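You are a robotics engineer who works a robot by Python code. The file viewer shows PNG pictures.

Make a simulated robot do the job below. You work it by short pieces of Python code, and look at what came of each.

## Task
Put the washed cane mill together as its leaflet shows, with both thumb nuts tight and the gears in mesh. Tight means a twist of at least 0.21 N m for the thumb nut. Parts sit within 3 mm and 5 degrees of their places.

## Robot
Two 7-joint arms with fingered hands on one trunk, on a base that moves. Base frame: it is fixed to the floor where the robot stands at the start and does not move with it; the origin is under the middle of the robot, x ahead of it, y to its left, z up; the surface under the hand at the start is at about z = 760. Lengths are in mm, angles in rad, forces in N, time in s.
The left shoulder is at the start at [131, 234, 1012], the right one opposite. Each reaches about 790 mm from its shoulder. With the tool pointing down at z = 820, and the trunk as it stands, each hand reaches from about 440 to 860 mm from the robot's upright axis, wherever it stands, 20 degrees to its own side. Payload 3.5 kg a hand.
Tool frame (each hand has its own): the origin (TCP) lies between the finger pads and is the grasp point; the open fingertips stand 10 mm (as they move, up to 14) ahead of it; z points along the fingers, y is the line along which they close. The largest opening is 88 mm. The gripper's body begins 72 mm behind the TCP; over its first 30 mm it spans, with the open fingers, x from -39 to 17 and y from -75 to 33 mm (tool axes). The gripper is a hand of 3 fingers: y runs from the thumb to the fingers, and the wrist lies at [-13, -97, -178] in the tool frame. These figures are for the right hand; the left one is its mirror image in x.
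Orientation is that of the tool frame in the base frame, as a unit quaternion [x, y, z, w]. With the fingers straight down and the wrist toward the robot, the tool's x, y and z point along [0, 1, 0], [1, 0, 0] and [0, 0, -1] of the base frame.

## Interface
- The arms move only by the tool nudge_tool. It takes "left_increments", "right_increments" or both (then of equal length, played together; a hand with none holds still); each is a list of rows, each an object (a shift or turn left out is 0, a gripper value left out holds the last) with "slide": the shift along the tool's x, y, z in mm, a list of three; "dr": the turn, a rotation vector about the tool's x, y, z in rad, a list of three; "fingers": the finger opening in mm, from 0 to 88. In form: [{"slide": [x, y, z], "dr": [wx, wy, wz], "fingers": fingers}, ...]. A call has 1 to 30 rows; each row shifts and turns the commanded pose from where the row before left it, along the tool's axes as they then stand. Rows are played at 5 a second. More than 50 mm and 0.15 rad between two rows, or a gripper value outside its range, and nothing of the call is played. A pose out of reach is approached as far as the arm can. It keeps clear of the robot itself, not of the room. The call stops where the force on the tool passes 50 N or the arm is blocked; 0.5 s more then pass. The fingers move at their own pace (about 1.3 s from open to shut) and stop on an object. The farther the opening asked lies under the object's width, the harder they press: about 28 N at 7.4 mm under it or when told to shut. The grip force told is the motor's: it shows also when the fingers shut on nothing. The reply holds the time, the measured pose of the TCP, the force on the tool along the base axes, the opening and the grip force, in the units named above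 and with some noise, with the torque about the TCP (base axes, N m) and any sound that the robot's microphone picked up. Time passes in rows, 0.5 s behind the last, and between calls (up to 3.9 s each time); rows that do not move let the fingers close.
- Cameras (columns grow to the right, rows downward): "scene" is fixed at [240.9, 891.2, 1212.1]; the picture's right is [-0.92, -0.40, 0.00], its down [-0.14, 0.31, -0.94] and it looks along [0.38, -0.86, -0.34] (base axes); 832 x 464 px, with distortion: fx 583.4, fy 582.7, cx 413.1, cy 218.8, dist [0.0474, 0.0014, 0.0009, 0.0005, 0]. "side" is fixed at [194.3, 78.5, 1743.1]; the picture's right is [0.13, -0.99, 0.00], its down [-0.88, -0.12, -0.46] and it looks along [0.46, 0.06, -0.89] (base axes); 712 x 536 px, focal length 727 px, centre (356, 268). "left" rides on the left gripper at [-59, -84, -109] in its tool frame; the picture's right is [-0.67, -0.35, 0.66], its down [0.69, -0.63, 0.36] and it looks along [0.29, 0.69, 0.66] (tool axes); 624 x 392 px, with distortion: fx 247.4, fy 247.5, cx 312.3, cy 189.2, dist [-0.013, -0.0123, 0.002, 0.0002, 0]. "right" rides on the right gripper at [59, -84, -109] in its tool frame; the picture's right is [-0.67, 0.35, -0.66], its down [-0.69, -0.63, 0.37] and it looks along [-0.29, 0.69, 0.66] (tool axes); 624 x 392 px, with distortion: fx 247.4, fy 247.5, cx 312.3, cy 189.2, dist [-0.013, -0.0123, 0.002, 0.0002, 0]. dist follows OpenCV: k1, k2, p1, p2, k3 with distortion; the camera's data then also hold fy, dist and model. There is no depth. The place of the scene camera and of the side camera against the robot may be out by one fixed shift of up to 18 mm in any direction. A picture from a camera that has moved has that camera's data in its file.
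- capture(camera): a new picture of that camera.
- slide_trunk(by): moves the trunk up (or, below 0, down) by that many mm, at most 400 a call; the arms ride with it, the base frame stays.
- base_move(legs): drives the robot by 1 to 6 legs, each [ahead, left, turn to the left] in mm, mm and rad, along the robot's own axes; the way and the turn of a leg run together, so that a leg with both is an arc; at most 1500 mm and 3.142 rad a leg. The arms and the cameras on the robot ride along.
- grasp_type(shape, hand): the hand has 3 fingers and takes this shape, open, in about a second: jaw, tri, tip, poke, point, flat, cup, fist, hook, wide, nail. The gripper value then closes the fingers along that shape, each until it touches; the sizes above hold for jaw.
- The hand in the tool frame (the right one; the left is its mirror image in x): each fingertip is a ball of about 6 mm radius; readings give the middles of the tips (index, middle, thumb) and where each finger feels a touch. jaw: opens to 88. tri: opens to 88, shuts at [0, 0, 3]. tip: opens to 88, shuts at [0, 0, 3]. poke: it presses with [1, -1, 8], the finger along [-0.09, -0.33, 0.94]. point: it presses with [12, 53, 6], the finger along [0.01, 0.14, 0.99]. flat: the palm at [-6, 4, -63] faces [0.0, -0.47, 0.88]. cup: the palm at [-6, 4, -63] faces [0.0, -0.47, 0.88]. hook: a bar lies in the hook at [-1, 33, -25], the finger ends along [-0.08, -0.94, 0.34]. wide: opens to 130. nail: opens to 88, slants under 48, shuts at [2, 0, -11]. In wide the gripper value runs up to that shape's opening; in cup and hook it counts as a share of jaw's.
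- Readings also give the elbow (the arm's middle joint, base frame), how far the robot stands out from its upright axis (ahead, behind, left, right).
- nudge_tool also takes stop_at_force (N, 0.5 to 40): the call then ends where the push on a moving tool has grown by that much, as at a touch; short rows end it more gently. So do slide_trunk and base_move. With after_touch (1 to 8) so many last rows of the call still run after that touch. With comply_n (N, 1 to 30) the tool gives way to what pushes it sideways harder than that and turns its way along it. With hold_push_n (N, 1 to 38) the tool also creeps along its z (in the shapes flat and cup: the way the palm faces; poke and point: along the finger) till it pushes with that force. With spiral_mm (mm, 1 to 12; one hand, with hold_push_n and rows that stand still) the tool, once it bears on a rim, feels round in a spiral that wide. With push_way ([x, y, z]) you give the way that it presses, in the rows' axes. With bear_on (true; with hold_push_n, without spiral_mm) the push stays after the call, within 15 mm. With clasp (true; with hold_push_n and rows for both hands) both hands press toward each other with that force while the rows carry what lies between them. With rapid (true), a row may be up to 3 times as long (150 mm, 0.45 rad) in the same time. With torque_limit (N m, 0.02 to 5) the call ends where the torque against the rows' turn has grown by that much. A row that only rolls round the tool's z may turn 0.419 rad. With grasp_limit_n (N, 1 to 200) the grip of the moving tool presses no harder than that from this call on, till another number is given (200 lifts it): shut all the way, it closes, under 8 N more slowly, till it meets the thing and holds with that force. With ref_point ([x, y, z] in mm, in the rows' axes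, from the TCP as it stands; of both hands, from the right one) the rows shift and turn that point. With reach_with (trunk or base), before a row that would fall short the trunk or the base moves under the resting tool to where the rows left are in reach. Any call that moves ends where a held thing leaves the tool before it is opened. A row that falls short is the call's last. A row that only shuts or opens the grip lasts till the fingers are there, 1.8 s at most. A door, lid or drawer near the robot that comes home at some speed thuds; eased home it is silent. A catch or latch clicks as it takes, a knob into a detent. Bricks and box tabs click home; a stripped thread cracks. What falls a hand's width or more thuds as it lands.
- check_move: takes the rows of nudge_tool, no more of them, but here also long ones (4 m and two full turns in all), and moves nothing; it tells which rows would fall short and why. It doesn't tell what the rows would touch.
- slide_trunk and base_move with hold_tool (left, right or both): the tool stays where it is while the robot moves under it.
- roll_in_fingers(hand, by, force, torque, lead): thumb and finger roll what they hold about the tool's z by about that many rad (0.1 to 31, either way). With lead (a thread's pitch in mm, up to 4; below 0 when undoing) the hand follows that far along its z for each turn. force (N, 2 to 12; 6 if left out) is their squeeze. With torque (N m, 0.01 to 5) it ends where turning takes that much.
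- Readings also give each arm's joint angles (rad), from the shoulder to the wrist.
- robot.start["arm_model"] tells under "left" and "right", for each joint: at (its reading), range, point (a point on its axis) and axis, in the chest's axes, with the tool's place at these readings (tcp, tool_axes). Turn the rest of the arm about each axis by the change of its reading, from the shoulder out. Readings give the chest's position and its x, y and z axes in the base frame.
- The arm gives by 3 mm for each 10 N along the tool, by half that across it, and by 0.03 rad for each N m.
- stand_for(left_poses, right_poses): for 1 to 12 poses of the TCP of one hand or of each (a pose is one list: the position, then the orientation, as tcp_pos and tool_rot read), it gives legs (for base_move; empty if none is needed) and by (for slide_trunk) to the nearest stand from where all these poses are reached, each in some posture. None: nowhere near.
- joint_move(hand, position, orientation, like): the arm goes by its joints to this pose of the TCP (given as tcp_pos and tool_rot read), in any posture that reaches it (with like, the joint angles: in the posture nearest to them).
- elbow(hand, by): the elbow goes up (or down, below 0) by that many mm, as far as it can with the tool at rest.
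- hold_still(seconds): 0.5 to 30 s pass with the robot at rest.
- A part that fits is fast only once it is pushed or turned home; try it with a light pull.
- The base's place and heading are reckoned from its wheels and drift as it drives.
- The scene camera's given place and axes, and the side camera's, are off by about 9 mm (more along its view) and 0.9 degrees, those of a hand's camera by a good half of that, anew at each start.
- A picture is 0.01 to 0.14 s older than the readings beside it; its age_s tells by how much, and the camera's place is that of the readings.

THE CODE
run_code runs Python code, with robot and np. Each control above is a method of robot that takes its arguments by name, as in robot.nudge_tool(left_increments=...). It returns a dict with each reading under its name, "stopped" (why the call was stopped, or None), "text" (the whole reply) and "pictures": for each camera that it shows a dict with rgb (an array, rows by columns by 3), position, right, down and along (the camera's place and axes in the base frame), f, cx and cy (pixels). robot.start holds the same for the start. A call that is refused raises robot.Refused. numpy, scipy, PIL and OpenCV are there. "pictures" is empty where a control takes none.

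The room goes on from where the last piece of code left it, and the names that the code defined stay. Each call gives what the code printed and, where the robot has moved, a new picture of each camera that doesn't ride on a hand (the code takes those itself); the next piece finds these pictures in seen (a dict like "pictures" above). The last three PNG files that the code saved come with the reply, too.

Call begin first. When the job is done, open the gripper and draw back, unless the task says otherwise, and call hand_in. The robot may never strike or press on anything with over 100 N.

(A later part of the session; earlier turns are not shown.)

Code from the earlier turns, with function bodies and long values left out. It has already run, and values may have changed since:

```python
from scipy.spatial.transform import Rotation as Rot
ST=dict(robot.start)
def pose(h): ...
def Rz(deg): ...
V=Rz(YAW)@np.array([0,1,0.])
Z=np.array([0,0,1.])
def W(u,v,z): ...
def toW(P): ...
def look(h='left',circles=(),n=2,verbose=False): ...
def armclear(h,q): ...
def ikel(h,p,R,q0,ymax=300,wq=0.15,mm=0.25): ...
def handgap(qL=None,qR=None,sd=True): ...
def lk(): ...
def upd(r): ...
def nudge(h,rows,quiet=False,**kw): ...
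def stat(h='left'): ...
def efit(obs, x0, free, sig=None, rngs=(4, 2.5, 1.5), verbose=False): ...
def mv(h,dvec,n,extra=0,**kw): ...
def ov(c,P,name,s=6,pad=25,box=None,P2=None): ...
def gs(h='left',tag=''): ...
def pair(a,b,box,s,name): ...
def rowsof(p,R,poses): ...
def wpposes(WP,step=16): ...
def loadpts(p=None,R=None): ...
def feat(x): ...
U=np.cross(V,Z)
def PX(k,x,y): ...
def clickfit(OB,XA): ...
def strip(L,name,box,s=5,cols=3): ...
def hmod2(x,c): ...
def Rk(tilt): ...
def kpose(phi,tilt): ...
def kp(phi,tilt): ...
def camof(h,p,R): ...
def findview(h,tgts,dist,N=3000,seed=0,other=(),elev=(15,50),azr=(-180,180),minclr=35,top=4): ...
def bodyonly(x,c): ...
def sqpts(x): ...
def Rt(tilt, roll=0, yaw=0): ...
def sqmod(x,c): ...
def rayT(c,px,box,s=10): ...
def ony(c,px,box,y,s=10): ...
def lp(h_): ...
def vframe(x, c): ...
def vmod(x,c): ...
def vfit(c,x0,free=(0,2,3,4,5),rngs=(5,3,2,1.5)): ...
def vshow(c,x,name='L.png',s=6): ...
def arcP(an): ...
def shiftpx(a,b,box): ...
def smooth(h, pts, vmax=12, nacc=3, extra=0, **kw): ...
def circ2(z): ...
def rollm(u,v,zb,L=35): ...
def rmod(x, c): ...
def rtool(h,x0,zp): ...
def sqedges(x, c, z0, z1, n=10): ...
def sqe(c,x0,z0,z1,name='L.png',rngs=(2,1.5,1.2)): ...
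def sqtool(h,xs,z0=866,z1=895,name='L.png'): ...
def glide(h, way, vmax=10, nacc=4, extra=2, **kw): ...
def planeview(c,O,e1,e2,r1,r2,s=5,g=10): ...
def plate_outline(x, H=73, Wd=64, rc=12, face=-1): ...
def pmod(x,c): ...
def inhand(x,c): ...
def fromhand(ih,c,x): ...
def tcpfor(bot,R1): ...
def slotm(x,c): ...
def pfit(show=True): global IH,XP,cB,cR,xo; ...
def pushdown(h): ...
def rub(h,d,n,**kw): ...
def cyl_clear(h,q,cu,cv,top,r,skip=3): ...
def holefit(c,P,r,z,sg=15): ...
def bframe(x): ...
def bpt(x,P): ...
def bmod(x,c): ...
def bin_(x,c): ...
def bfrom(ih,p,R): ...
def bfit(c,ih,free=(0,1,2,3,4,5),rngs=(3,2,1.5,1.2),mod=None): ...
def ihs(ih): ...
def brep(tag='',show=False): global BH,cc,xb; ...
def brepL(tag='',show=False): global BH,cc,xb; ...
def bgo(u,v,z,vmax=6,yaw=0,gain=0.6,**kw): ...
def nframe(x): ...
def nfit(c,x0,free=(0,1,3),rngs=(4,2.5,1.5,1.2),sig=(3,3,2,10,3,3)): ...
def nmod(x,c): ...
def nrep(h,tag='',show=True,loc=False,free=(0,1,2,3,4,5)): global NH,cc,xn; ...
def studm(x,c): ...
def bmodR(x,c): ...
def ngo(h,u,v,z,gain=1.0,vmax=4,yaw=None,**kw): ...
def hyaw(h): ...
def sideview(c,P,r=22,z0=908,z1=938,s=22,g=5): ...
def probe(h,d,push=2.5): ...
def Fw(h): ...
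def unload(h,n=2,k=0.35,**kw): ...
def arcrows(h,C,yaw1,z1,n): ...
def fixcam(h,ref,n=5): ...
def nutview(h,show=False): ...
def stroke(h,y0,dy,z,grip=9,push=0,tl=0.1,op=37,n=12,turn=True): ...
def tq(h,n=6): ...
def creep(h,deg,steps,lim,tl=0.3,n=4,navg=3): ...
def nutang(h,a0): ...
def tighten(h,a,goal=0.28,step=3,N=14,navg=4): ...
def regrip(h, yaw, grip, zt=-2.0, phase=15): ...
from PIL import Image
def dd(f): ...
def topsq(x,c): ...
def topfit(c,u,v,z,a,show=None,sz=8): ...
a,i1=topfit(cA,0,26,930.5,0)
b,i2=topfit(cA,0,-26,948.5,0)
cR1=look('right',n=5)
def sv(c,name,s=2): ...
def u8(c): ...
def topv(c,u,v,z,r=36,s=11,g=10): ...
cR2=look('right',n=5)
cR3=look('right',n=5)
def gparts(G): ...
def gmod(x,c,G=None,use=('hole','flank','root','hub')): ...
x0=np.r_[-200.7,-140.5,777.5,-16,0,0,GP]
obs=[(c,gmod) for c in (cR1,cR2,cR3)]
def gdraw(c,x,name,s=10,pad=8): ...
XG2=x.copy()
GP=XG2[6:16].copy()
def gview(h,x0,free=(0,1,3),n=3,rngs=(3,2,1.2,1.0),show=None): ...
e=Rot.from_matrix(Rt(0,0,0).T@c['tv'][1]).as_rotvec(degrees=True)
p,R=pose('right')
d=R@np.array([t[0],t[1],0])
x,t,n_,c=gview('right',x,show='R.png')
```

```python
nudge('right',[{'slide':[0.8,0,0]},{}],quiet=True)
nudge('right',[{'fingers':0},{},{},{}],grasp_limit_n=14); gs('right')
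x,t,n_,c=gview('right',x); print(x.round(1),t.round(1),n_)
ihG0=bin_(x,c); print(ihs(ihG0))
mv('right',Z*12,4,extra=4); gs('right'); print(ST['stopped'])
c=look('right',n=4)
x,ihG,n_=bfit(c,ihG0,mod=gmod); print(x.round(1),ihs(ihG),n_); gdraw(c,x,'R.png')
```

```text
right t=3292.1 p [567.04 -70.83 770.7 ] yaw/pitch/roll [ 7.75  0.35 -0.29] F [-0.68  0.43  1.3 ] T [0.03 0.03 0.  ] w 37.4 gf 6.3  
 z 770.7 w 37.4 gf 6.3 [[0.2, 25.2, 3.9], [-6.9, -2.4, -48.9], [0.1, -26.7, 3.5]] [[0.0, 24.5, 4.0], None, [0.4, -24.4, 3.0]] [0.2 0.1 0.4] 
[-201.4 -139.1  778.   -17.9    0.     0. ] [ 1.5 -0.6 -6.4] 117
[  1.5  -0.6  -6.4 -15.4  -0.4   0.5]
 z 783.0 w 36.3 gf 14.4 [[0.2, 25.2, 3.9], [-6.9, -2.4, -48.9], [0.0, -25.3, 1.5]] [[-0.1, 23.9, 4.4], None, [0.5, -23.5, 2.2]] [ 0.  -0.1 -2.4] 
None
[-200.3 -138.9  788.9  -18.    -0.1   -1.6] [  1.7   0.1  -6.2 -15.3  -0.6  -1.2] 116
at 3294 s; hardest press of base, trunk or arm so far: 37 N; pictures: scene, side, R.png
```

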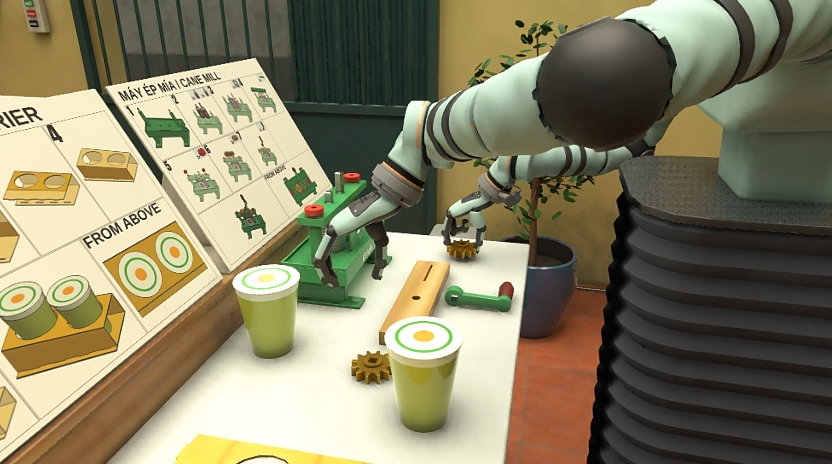

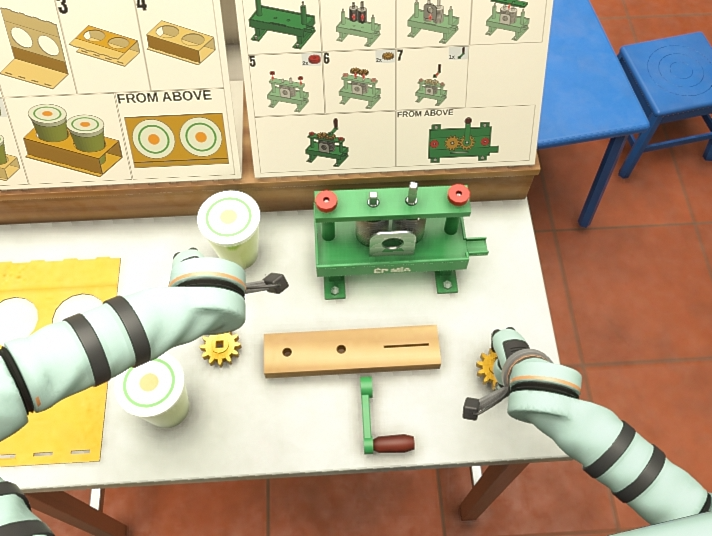

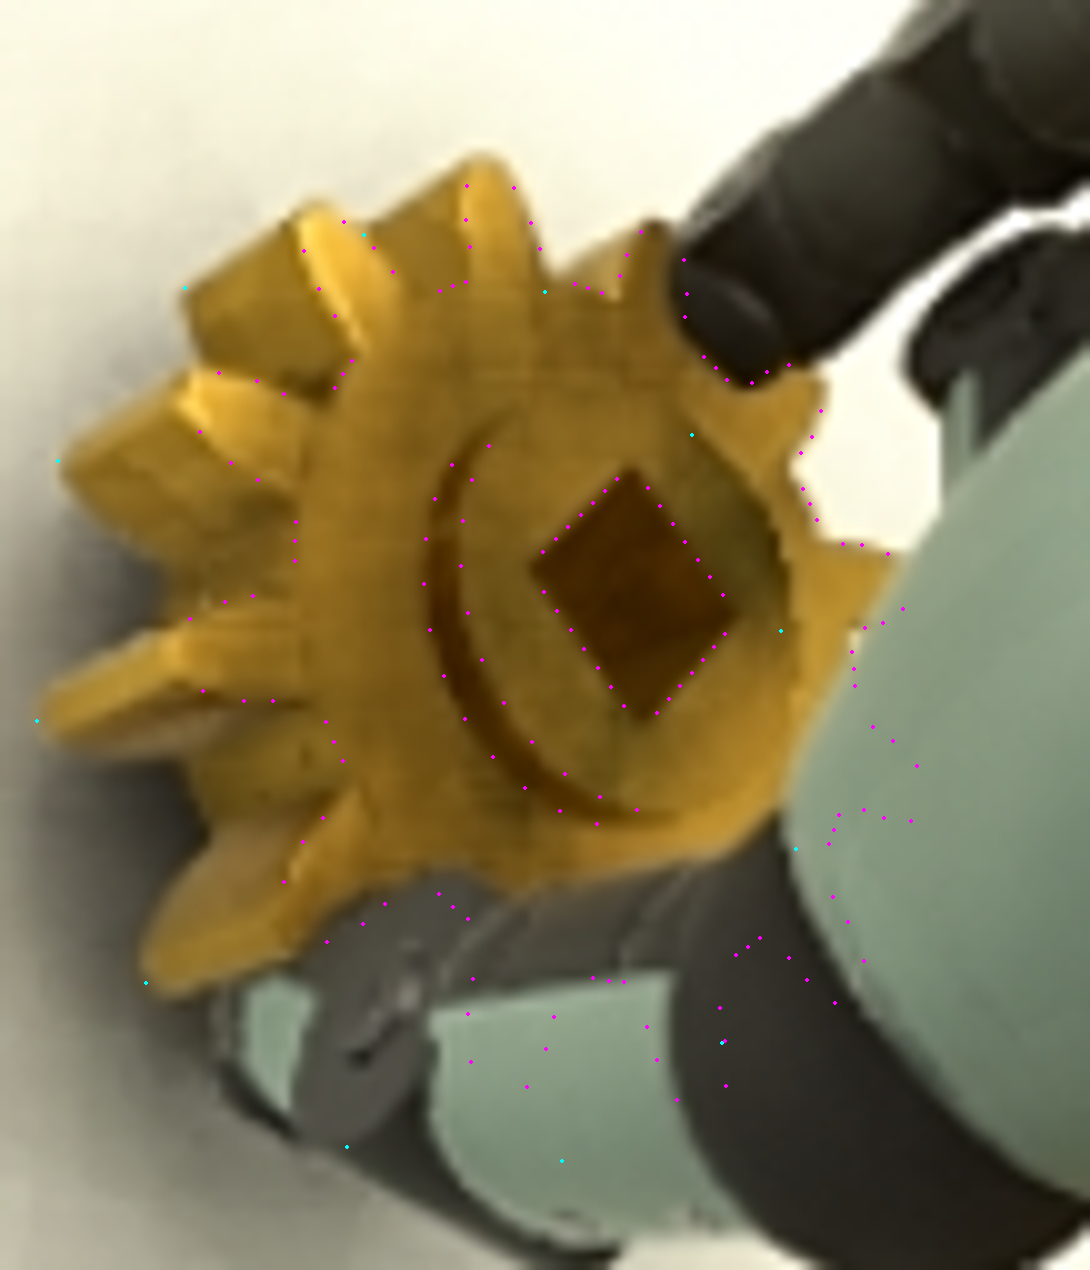

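```python
upd(robot.hold_still(seconds=2)); gs('right')
glide('right',[(W(-195,-140,900),Rt(0,0,-2)),(W(-120,-110,975),Rt(0,0,0)),(W(-5,-75,972),Rt(0,0,0))],vmax=12,nacc=5); print(ST['stopped']); gs('right')
c=look('right',n=5)
x,ihG,n_=bfit(c,ihG,mod=gmod); print(x.round(1),ihs(ihG),n_)
a,i1=topfit(c,0,26,930.5,0); b,i2=topfit(c,0,-26,948.5,0)
print(a.round(2),b.round(2))
Image.fromarray(np.hstack([i1,i2])).save('L.png'); sv(c,'R.png')
```

```text
z 782.9 w 35.9 gf 13.5 [[0.2, 25.2, 3.9], [-6.9, -2.4, -48.9], [0.0, -25.3, 1.5]] [[-0.1, 24.0, 4.2], None, [-0.1, -22.7, 1.4]] [ 0.2  0.1 -1.9] 
Traceback (most recent call last):
  File "code511", line 2, in <module>
    glide('right',[(W(-195,-140,900),Rt(0,0,-2)),(W(-120,-110,975),Rt(0,0,0)),(W(-5,-75,972),Rt(0,0,0))],vmax=12,nacc=5); print(ST['stopped']); gs('right')
    ~~~~~^^^^^^^^^^^^^^^^^^^^^^^^^^^^^^^^^^^^^^^^^^^^^^^^^^^^^^^^^^^^^^^^^^^^^^^^^^^^^^^^^^^^^^^^^^^^^^^^^^^^^^^^^^^^^^^
  File "code424", line 11, in glide
    rows+=[{}]*extra; assert len(rows)<=30,len(rows)
                             ^^^^^^^^^^^^^
AssertionError: 36
at 3296 s; hardest press of base, trunk or arm so far: 37 N; pictures: scene, side
```

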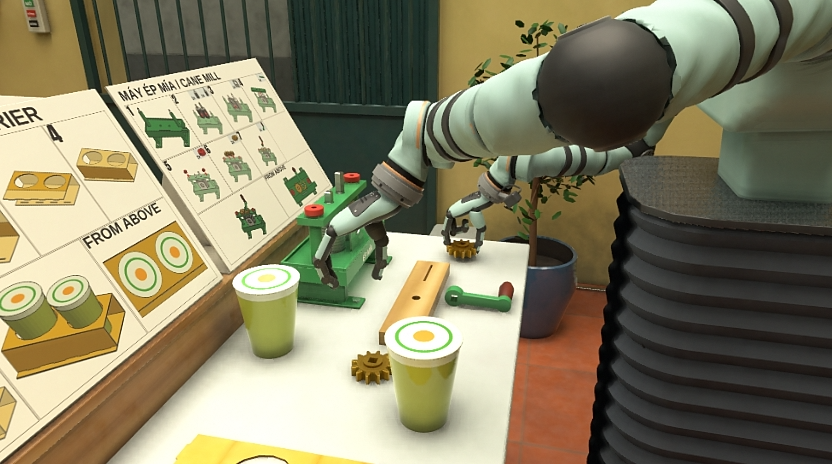

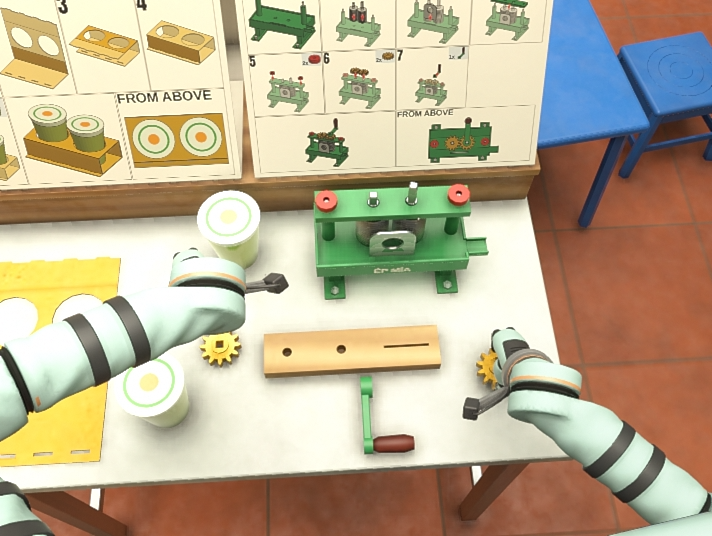

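```python
glide('right',[(W(-195,-135,880),Rt(0,0,-2)),(W(-150,-110,970),Rt(0,0,0))],vmax=11,nacc=5); print(ST['stopped']); gs('right')
glide('right',[(W(-5,-75,972),Rt(0,0,0))],vmax=10,nacc=5); print(ST['stopped']); gs('right')
c=look('right',n=5)
x,ihG,n_=bfit(c,ihG,mod=gmod); print(x.round(1),ihs(ihG),n_)
a,i1=topfit(c,0,26,930.5,0); b,i2=topfit(c,0,-26,948.5,0)
print(a.round(2),b.round(2))
Image.fromarray(np.hstack([i1,i2])).save('L.png'); sv(c,'R.png')
```

```text
None
 z 969.4 w 35.9 gf 13.9 [[0.2, 25.2, 3.9], [-6.9, -2.4, -48.9], [-0.8, -23.8, 2.2]] [[-0.2, 23.5, 3.0], None, [-0.4, -23.0, 1.3]] [ 0.2  0.4 -2.4] 
None
 z 971.7 w 35.2 gf 13.4 [[0.2, 25.2, 3.9], [-6.9, -2.4, -48.9], [-0.8, -23.8, 2.2]] [[0.0, 24.0, 3.3], None, [-0.2, -23.3, 1.7]] [-0.1 -0.1 -1.9] 
[ -4.3 -72.5 979.1 -15.4  -0.8  -1.7] [  2.    0.5  -5.7 -15.3  -0.7  -2. ] 119
[ 0.21 26.06 -3.45  7.81] [  0.47 -26.96 -15.17   8.17]
at 3306 s; hardest press of base, trunk or arm so far: 37 N; pictures: scene, side, L.png, R.png
```

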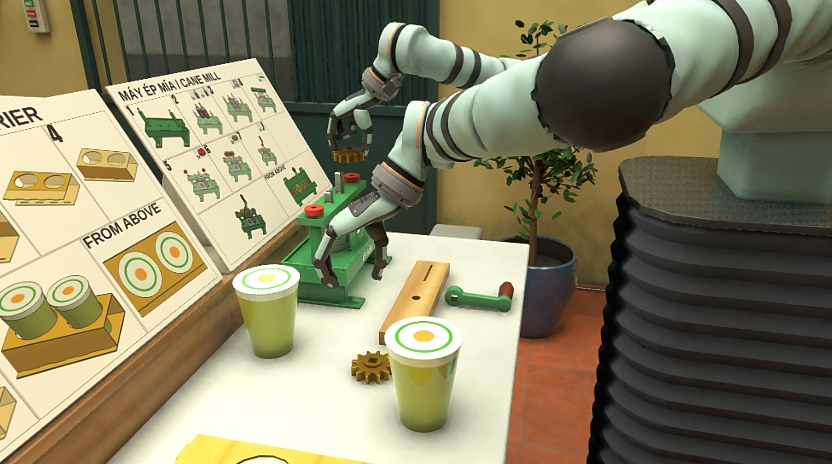

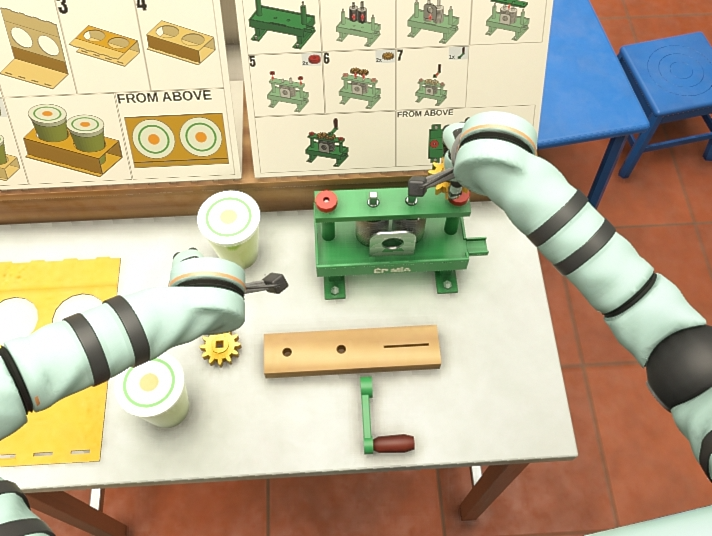

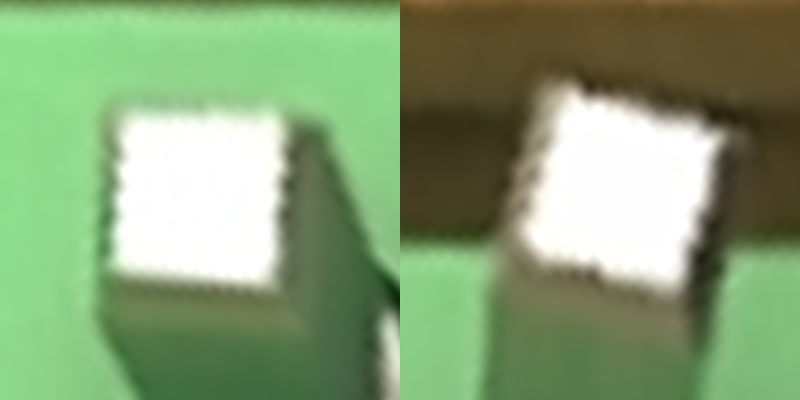

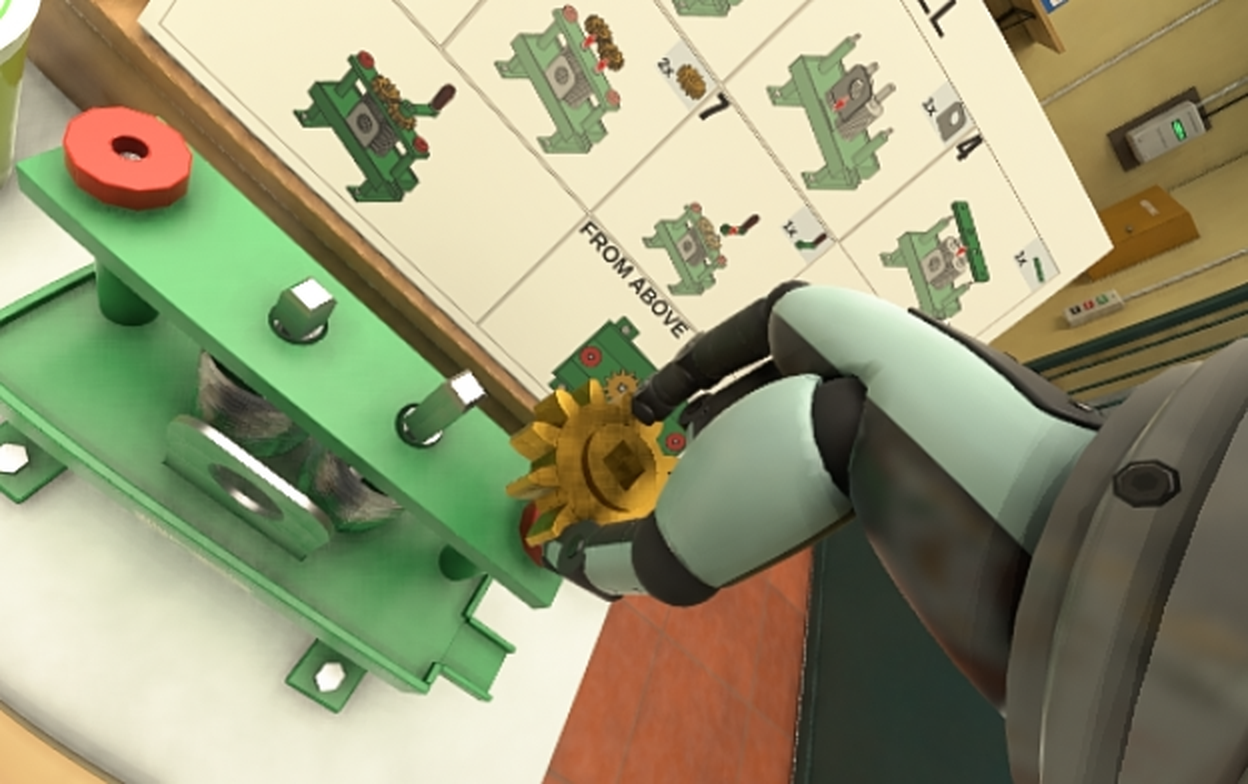

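```python
IH={'right':ihG}
def grep(h,show=None,n=3,tag=''):
    c=look(h,n=n)
    x,IH[h],n_=bfit(c,IH[h],mod=gmod)
    b=toW(bpt(x,[0,0,-GP[9]])[0])
    print(tag,'bot',b.round(1),'ang',x[3:6].round(1),'ih',ihs(IH[h]),n_,'F',Fw(h).round(1))
    if show: gdraw(c,x,show,s=7,pad=25)
    return x,b,c
def ggo(h,x,tgt,yaw,lev=0.7,gain=1.0,vmax=5,**kw):
    O,Rm=bframe(x); b=bpt(x,[0,0,-GP[9]])[0]
    Rd=bframe([0,0,0,yaw,x[4]*(1-lev),x[5]*(1-lev)])[1]
    dR=Rd@Rm.T
    p,R=pose(h)
    p1=b+gain*(W(*tgt)-b)+dR@(p-b)
    glide(h,[(p1,dR@R)],vmax=vmax,extra=3,**kw)
x,b,c=grep('right')
ggo('right',x,(0.45,-26.8,956),-15.2,vmax=6); x,b,c=grep('right')
ggo('right',x,(0.45,-26.8,952),-15.2,vmax=3,stop_at_force=2); print(ST['stopped']); x,b,c=grep('right',show='R.png')
```

```text
bot [ -4.1 -73.  961.6] ang [-15.4  -0.9  -1.6] ih [  2.    0.5  -5.8 -15.3  -0.8  -2. ] 117 F [-0.1 -0.1 -1.9]
 bot [ -0.  -26.6 956.6] ang [-15.2   0.   -0.6] ih [  2.1   0.4  -5.9 -15.4  -0.6  -2.1] 120 F [ 0.3 -0.  -2.3]
None
 bot [  0.1 -26.7 951.8] ang [-15.3   0.1  -0.3] ih [  2.1   0.3  -6.  -15.4  -0.7  -2.2] 116 F [ 0.1  0.1 -2.2]
at 3311 s; hardest press of base, trunk or arm so far: 37 N; pictures: scene, side, R.png
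```

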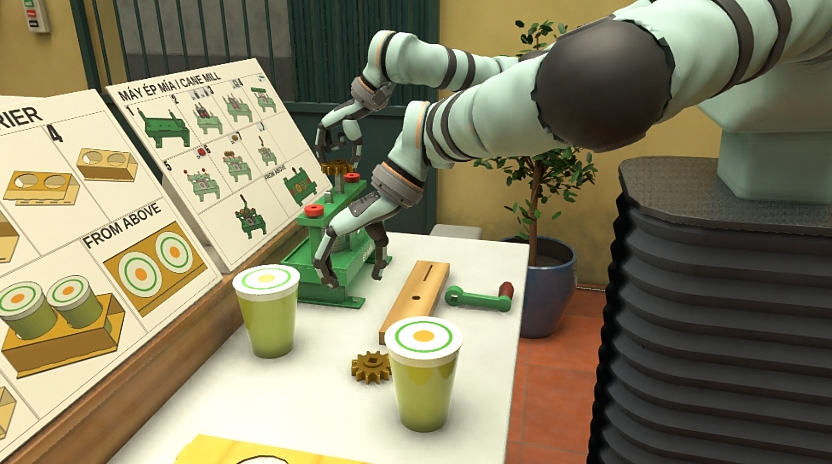

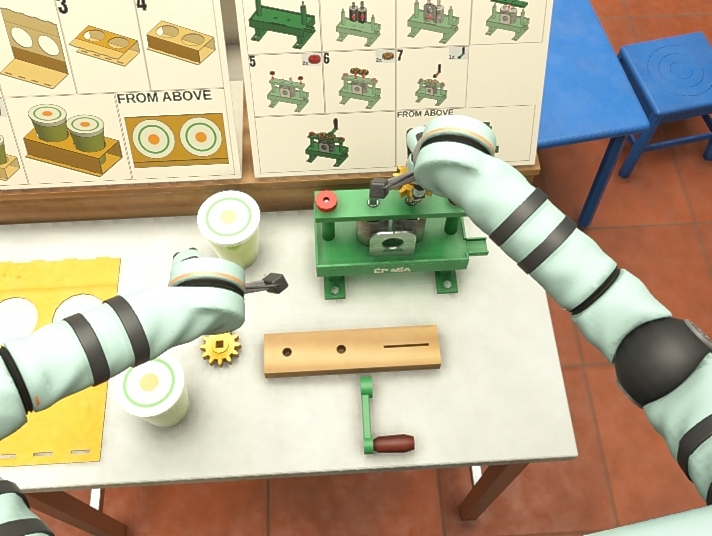

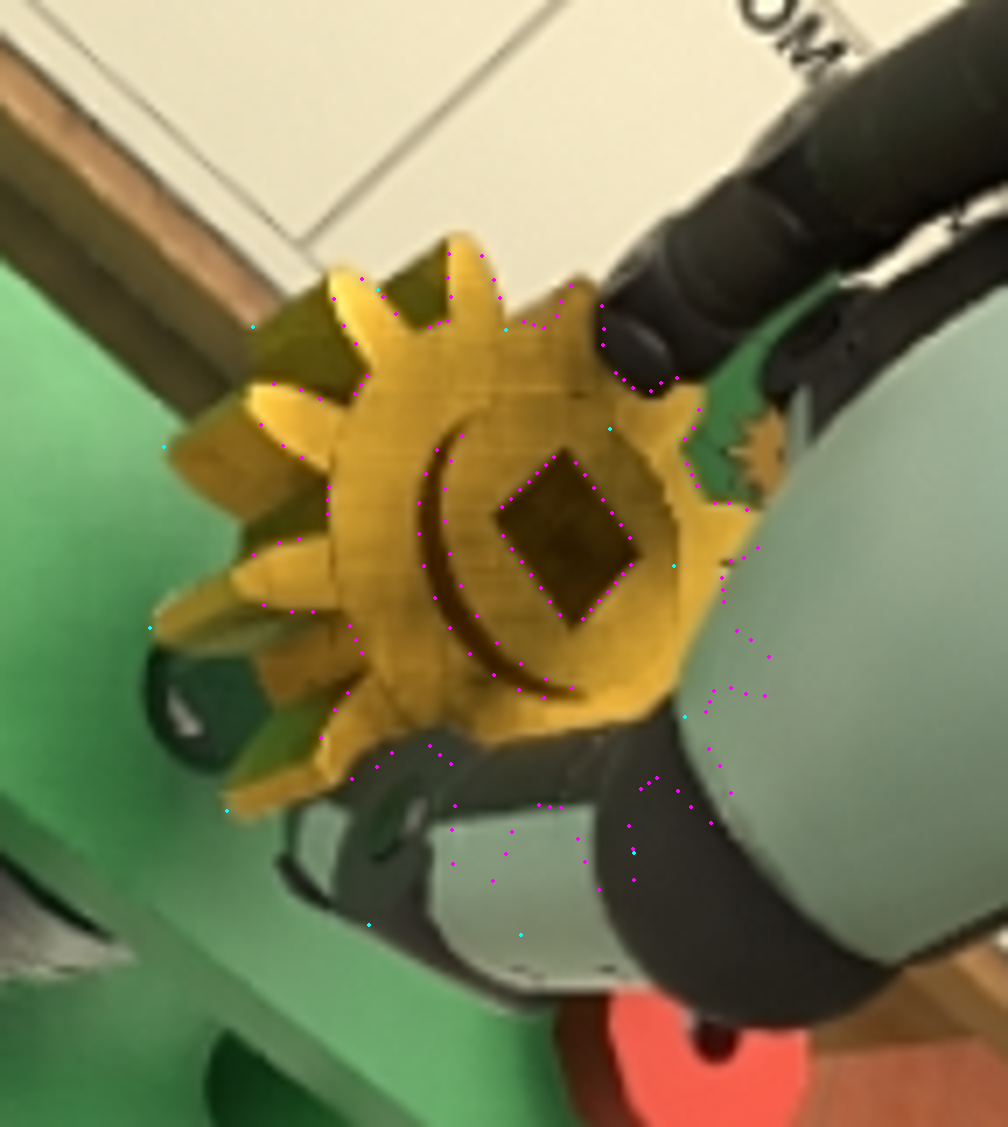

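```python
for k in range(5):
    mv('right',-Z*3,3,extra=2,stop_at_force=2.5)
    st=ST['stopped']
    x,b,c=grep('right',tag='stop' if st else '')
    if st or np.hypot(*Fw('right')[:2])>2.5 or Fw('right')[2]>0: break
gdraw(c,x,'R.png',s=7,pad=25)
```

```text
bot [ -0.1 -26.5 949.1] ang [-15.    0.1  -0. ] ih [  2.2   0.3  -6.  -15.3  -0.7  -2. ] 120 F [ 0.  -0.2 -2.2]
 bot [ -0.9 -26.3 946.2] ang [-15.    0.2  -0.3] ih [  2.1   0.4  -5.9 -15.3  -0.7  -2.2] 119 F [ 0.3 -0.2 -2.3]
 bot [ -0.3 -26.7 943. ] ang [-14.9   0.   -0.2] ih [  2.2   0.1  -5.9 -15.2  -0.8  -2.2] 120 F [-0.6  0.1 -2.3]
 bot [ -0.3 -26.8 940.7] ang [-14.8  -0.1  -0.5] ih [  2.1  -0.   -5.8 -15.   -0.9  -2.4] 117 F [-0.1  0.1 -2. ]
 bot [ -0.5 -26.6 937.5] ang [-15.   -0.2  -0.7] ih [  2.    0.2  -5.5 -15.2  -1.   -2.6] 118 F [ 0.3  0.  -2.2]
at 3317 s; hardest press of base, trunk or arm so far: 37 N; pictures: scene, side, R.png
```

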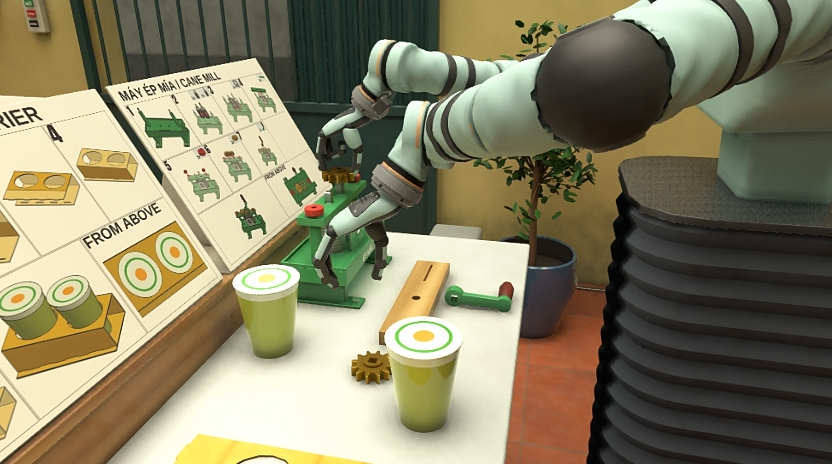

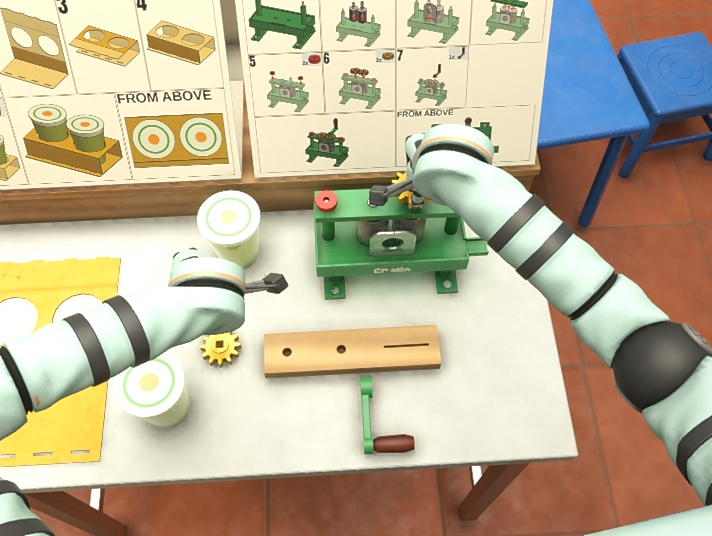

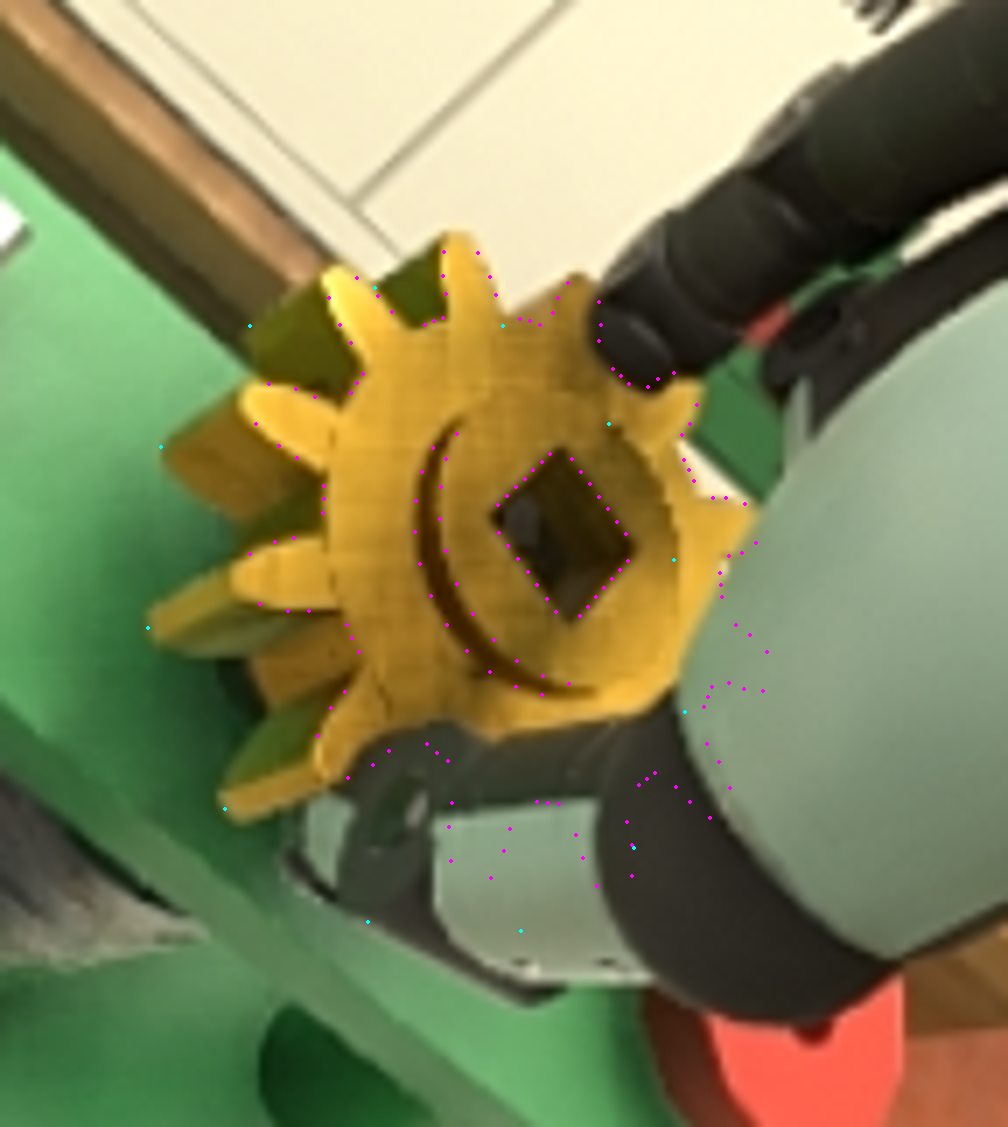

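```python
GUSE=['hole','flank','root','hub']
def gmod2(x,c): return gmod(x,c,use=GUSE)
def grep(h,show=None,n=3,tag=''):
    c=look(h,n=n)
    x,IH[h],n_=bfit(c,IH[h],mod=gmod2)
    b=toW(bpt(x,[0,0,-GP[9]])[0])
    print(tag,'bot',b.round(1),'ang',x[3:6].round(1),'ih',ihs(IH[h]),n_,'F',Fw(h).round(1))
    if show: gdraw(c,x,show,s=7,pad=25)
    return x,b,c
GUSE[:]=['flank','root','hub']
for k in range(8):
    F=Fw('right')
    mv('right',-Z*4+0.3*(F[0]*U+F[1]*V)*(np.hypot(F[0],F[1])>0.9),4,extra=2,stop_at_force=2.8)
    st=ST['stopped']
    x,b,c=grep('right',tag='stop' if st else ''); print(ST['right_fingertips'][1],ST.get('right_touch'))
    if st or np.hypot(*Fw('right')[:2])>2.5 or Fw('right')[2]>0: break
gdraw(c,x,'R.png',s=7,pad=25)
```

```text
bot [  0.2 -26.2 933. ] ang [-14.5  -0.3  -0.4] ih [  1.8   0.2  -5.3 -14.8  -1.   -2.4] 92 F [-0.4 -2.1 -1.6]
[-6.9, -2.4, -48.9] [[-0.7, 22.8, 3.8], None, [-0.2, -23.0, 2.6]]
 bot [  0.2 -26.8 928.2] ang [-14.6  -0.8  -1. ] ih [  1.9   0.4  -4.9 -14.8  -1.6  -2.9] 92 F [-0.2  0.  -2.8]
[-6.9, -2.4, -48.9] [[0.1, 23.7, 4.1], None, [-0.7, -22.6, 2.4]]
 bot [  0.4 -26.8 924.5] ang [-14.7  -0.7  -1.1] ih [  2.    0.4  -5.  -14.9  -1.5  -3. ] 90 F [-0.3  0.2 -2.3]
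[-6.9, -2.4, -48.9] [[0.3, 23.9, 4.5], None, [0.3, -23.2, 2.1]]
 bot [  1.4 -26.2 918.7] ang [-14.5   0.    1.9] ih [  1.5   1.   -3.3 -14.6  -0.7   0. ] 90 F [-1.4 -1.5 -1.7]
[-6.9, -2.4, -48.9] [[0.0, 22.7, 3.6], None, [0.4, -22.9, 2.3]]
 bot [  0.7 -26.2 914.7] ang [-14.7   0.2   2. ] ih [  1.7   1.2  -3.3 -14.9  -0.6   0.2] 83 F [ 0.4 -1.2 -1.6]
[-6.9, -2.4, -48.9] [[0.0, 23.5, 4.2], None, [1.1, -23.7, 2.7]]
 bot [  4.5 -27.2 908.2] ang [-12.9  -1.5   3.8] ih [  0.1   3.8   0.3 -13.2  -2.2   1.9] 94 F [-0.2 -0.9 -1.9]
[-6.9, -2.4, -48.9] [[-0.5, 22.2, 3.5], None, [0.3, -23.2, 2.3]]
stop bot [  5.  -27.3 907.6] ang [-12.5  -1.6   3.8] ih [ -0.    4.5   0.9 -12.8  -2.3   1.8] 90 F [-0.2 -0.9 -1.9]
[-6.9, -2.4, -48.9] [[0.1, 23.3, 3.8], None, [0.1, -23.1, 1.8]]
at 3327 s; hardest press of base, trunk or arm so far: 37 N; pictures: scene, side, R.png
```

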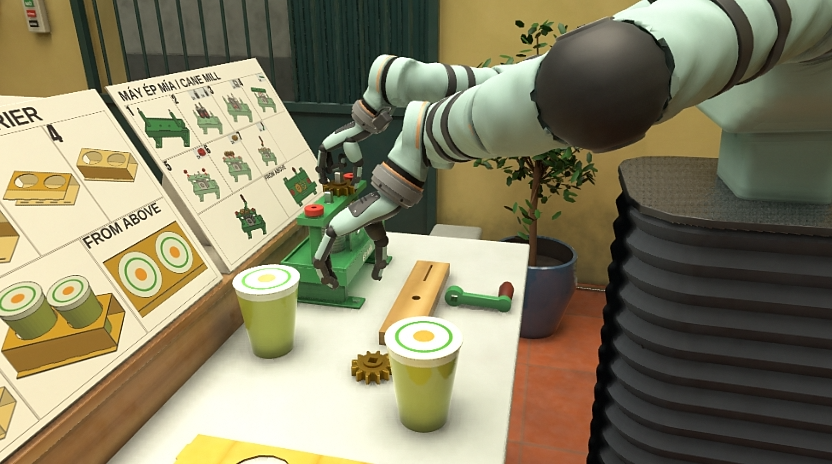

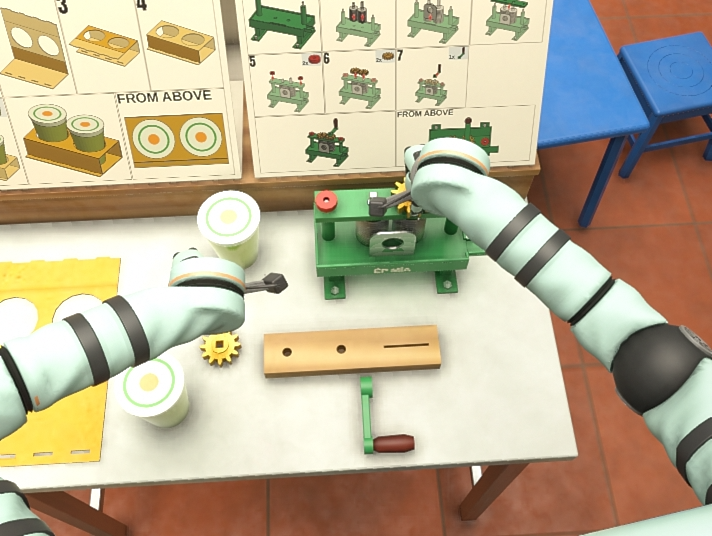

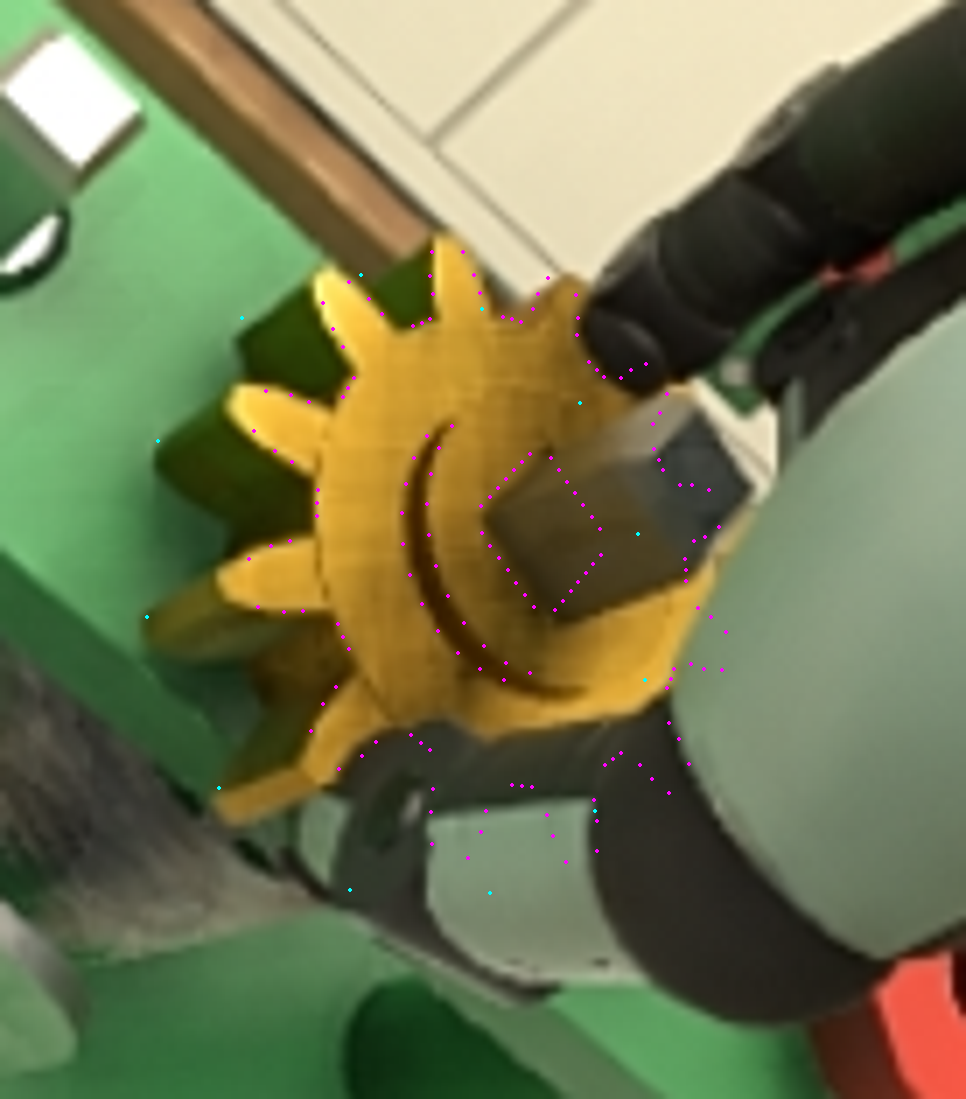

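```python
print(toW(pose('right')[0]),toW(c['tv'][0]))
nudge('right',[{}]*6,hold_push_n=3); print(toW(pose('right')[0]),Fw('right'))
c=look('right',n=3); print(toW(c['tv'][0]))
nudge('right',[{'fingers':66},{},{}]); print(ST['stopped'])
p,R=pose('right'); glide('right',[(p+Z*45,R)],vmax=6,stop_at_force=3); print(ST['stopped'])
glide('right',[(W(-10,-80,968),Rt(0,0,0))],vmax=8)
c=look('right',n=4)
GUSE[:]=['flank','root','hub']
x,E=efit([(c,gmod2)],[0.4,-26.7,930,-15,0,0],[0,1,2,3],rngs=(2,1.5,1.0),verbose=True); print(x.round(1)); gdraw(c,x,'R.png',s=7,pad=40)
a,i1=topfit(c,0,26,930.5,0); b,i2=topfit(c,0,-26,948.5,0); print(a.round(2),b.round(2))
```

```text
[  0.14 -29.92 925.  ] [ -0.29 -28.32 926.05]
right t=3328.0 p [744.04  74.19 924.8 ] yaw/pitch/roll [10.69  0.25  1.99] F [1.1  2.05 0.3 ] T [ 0.04 -0.01 -0.03] w 33.6 gf 14.0  
[ -0.18 -29.94 924.8 ] [0.8  1.37 1.09]
[ -0.51 -28.34 925.88]
right t=3330.1 p [743.97  72.69 924.8 ] yaw/pitch/roll [10.69  0.16  2.06] F [-1.25 -3.04  1.  ] T [ 0.03  0.02 -0.03] w 65.1 gf 0.0  
None
None
n 108 med 0.11
[ -0.8 -27.1 932.5 -15.2   0.    0. ]
[ 0.41 26.22 -4.03  7.91] [  0.64 -27.06 -13.87   7.97]
at 3336 s; hardest press of base, trunk or arm so far: 37 N; pictures: scene, side, R.png
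```

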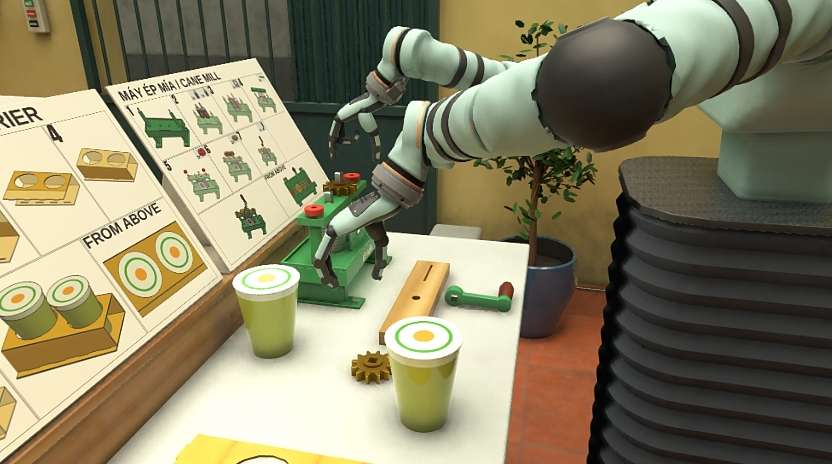

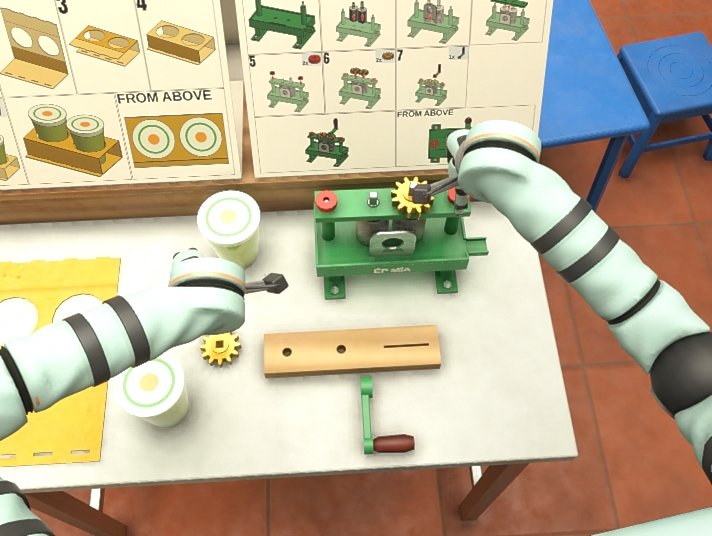

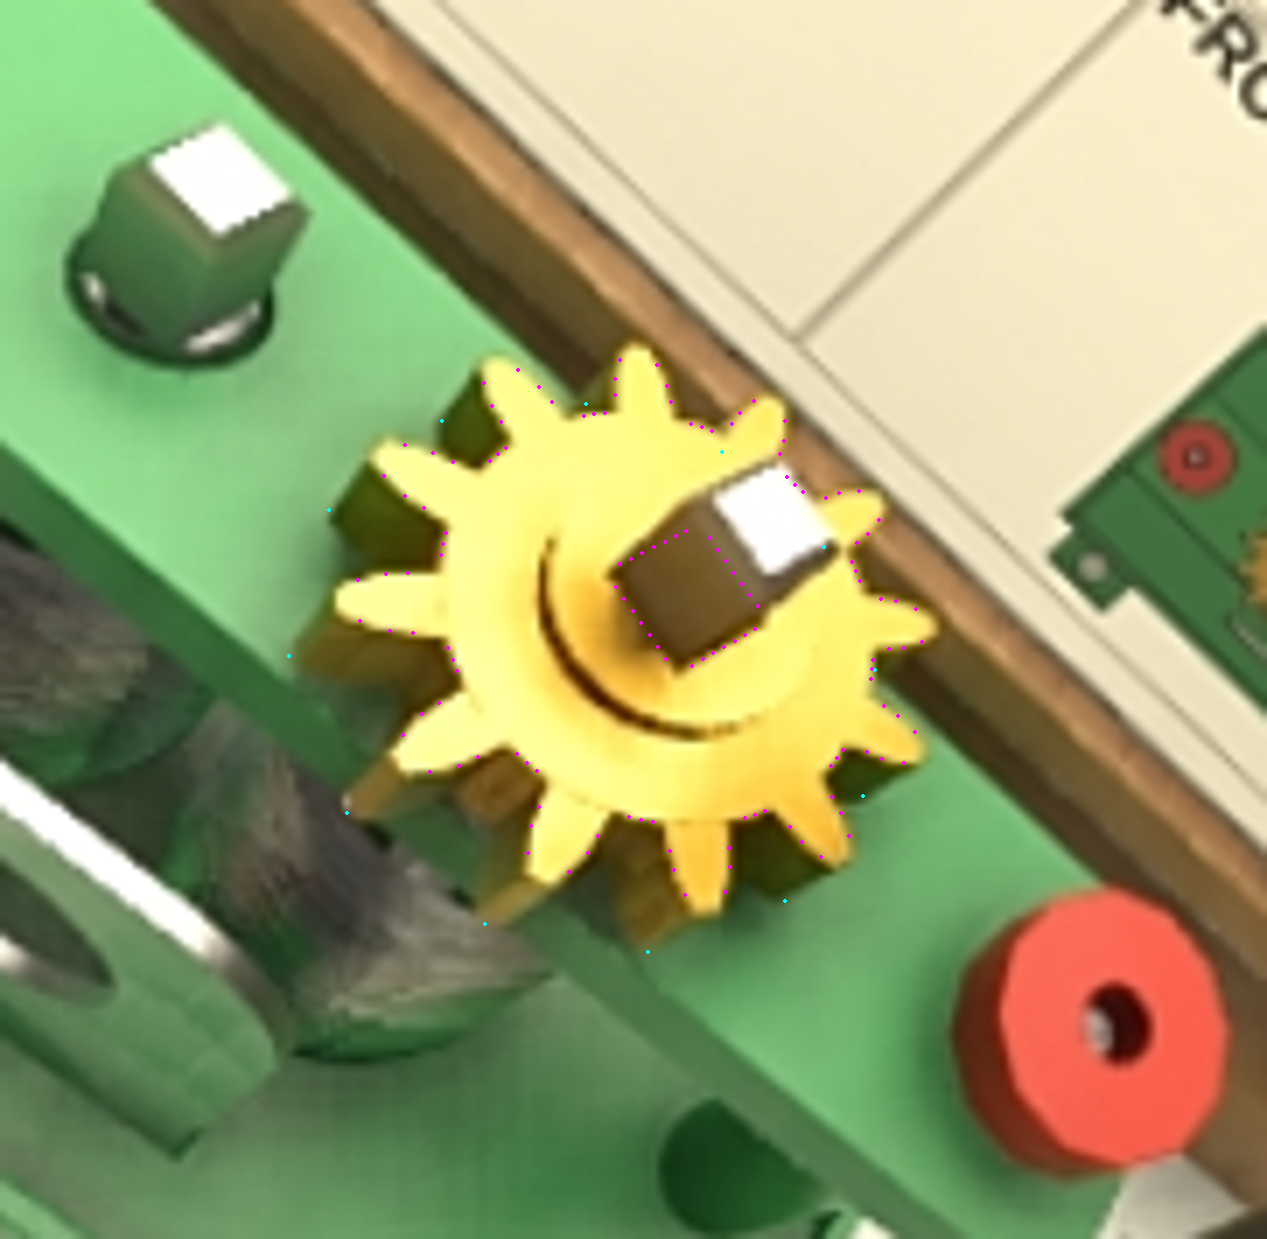

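```python
nudge('right',[{'fingers':30}],quiet=True)
qR=np.array(ST['right_joint angles'])
PT=W(-90,-25,910); RT=Rt(44,0,22)
q,e,el=ikel('right',PT,RT,qR,ymax=460); print(q.round(2),e,el,armclear('right',q),handgap(np.array(ST['left_joint angles']),q,sd=False))
print(toW(PT+RT@np.array([59,-84,-109])))
glide('right',[(W(-90,-70,975),Rt(15,0,8)),(W(-100,-40,930),Rt(35,0,18)),(PT,RT)],vmax=12); print(ST['stopped']); stat('right')
c=look('right',n=6); print(c['dx'])
im=planeview(u8(c),W(0,0,0),-V,-Z,(-110,110),(-965,-890),s=8,g=10); Image.fromarray(im).save('R.png')
GUSE[:]=['flank','root','hub']
```

```text
[ 0.54  0.37 -0.88  1.62 -0.44 -0.74  1.46] 0.0 [ 199. -308.  980.] (np.float64(-7.842575830170912), 'nutR') 155.1901197135245
[-238.33  -21.3   930.06]
None
right B [543.4   7.8 911.8] q [ 0.56  0.39 -0.91  1.65 -0.42 -0.77  1.48] elb [ 202. -315.  984.] clr (np.float64(40.13972479247616), 'plateM') w 27.5 
[ 0.87 -0.79  0.31  0.    0.    0.  ]
at 3342 s; hardest press of base, trunk or arm so far: 37 N; pictures: scene, side, R.png
```

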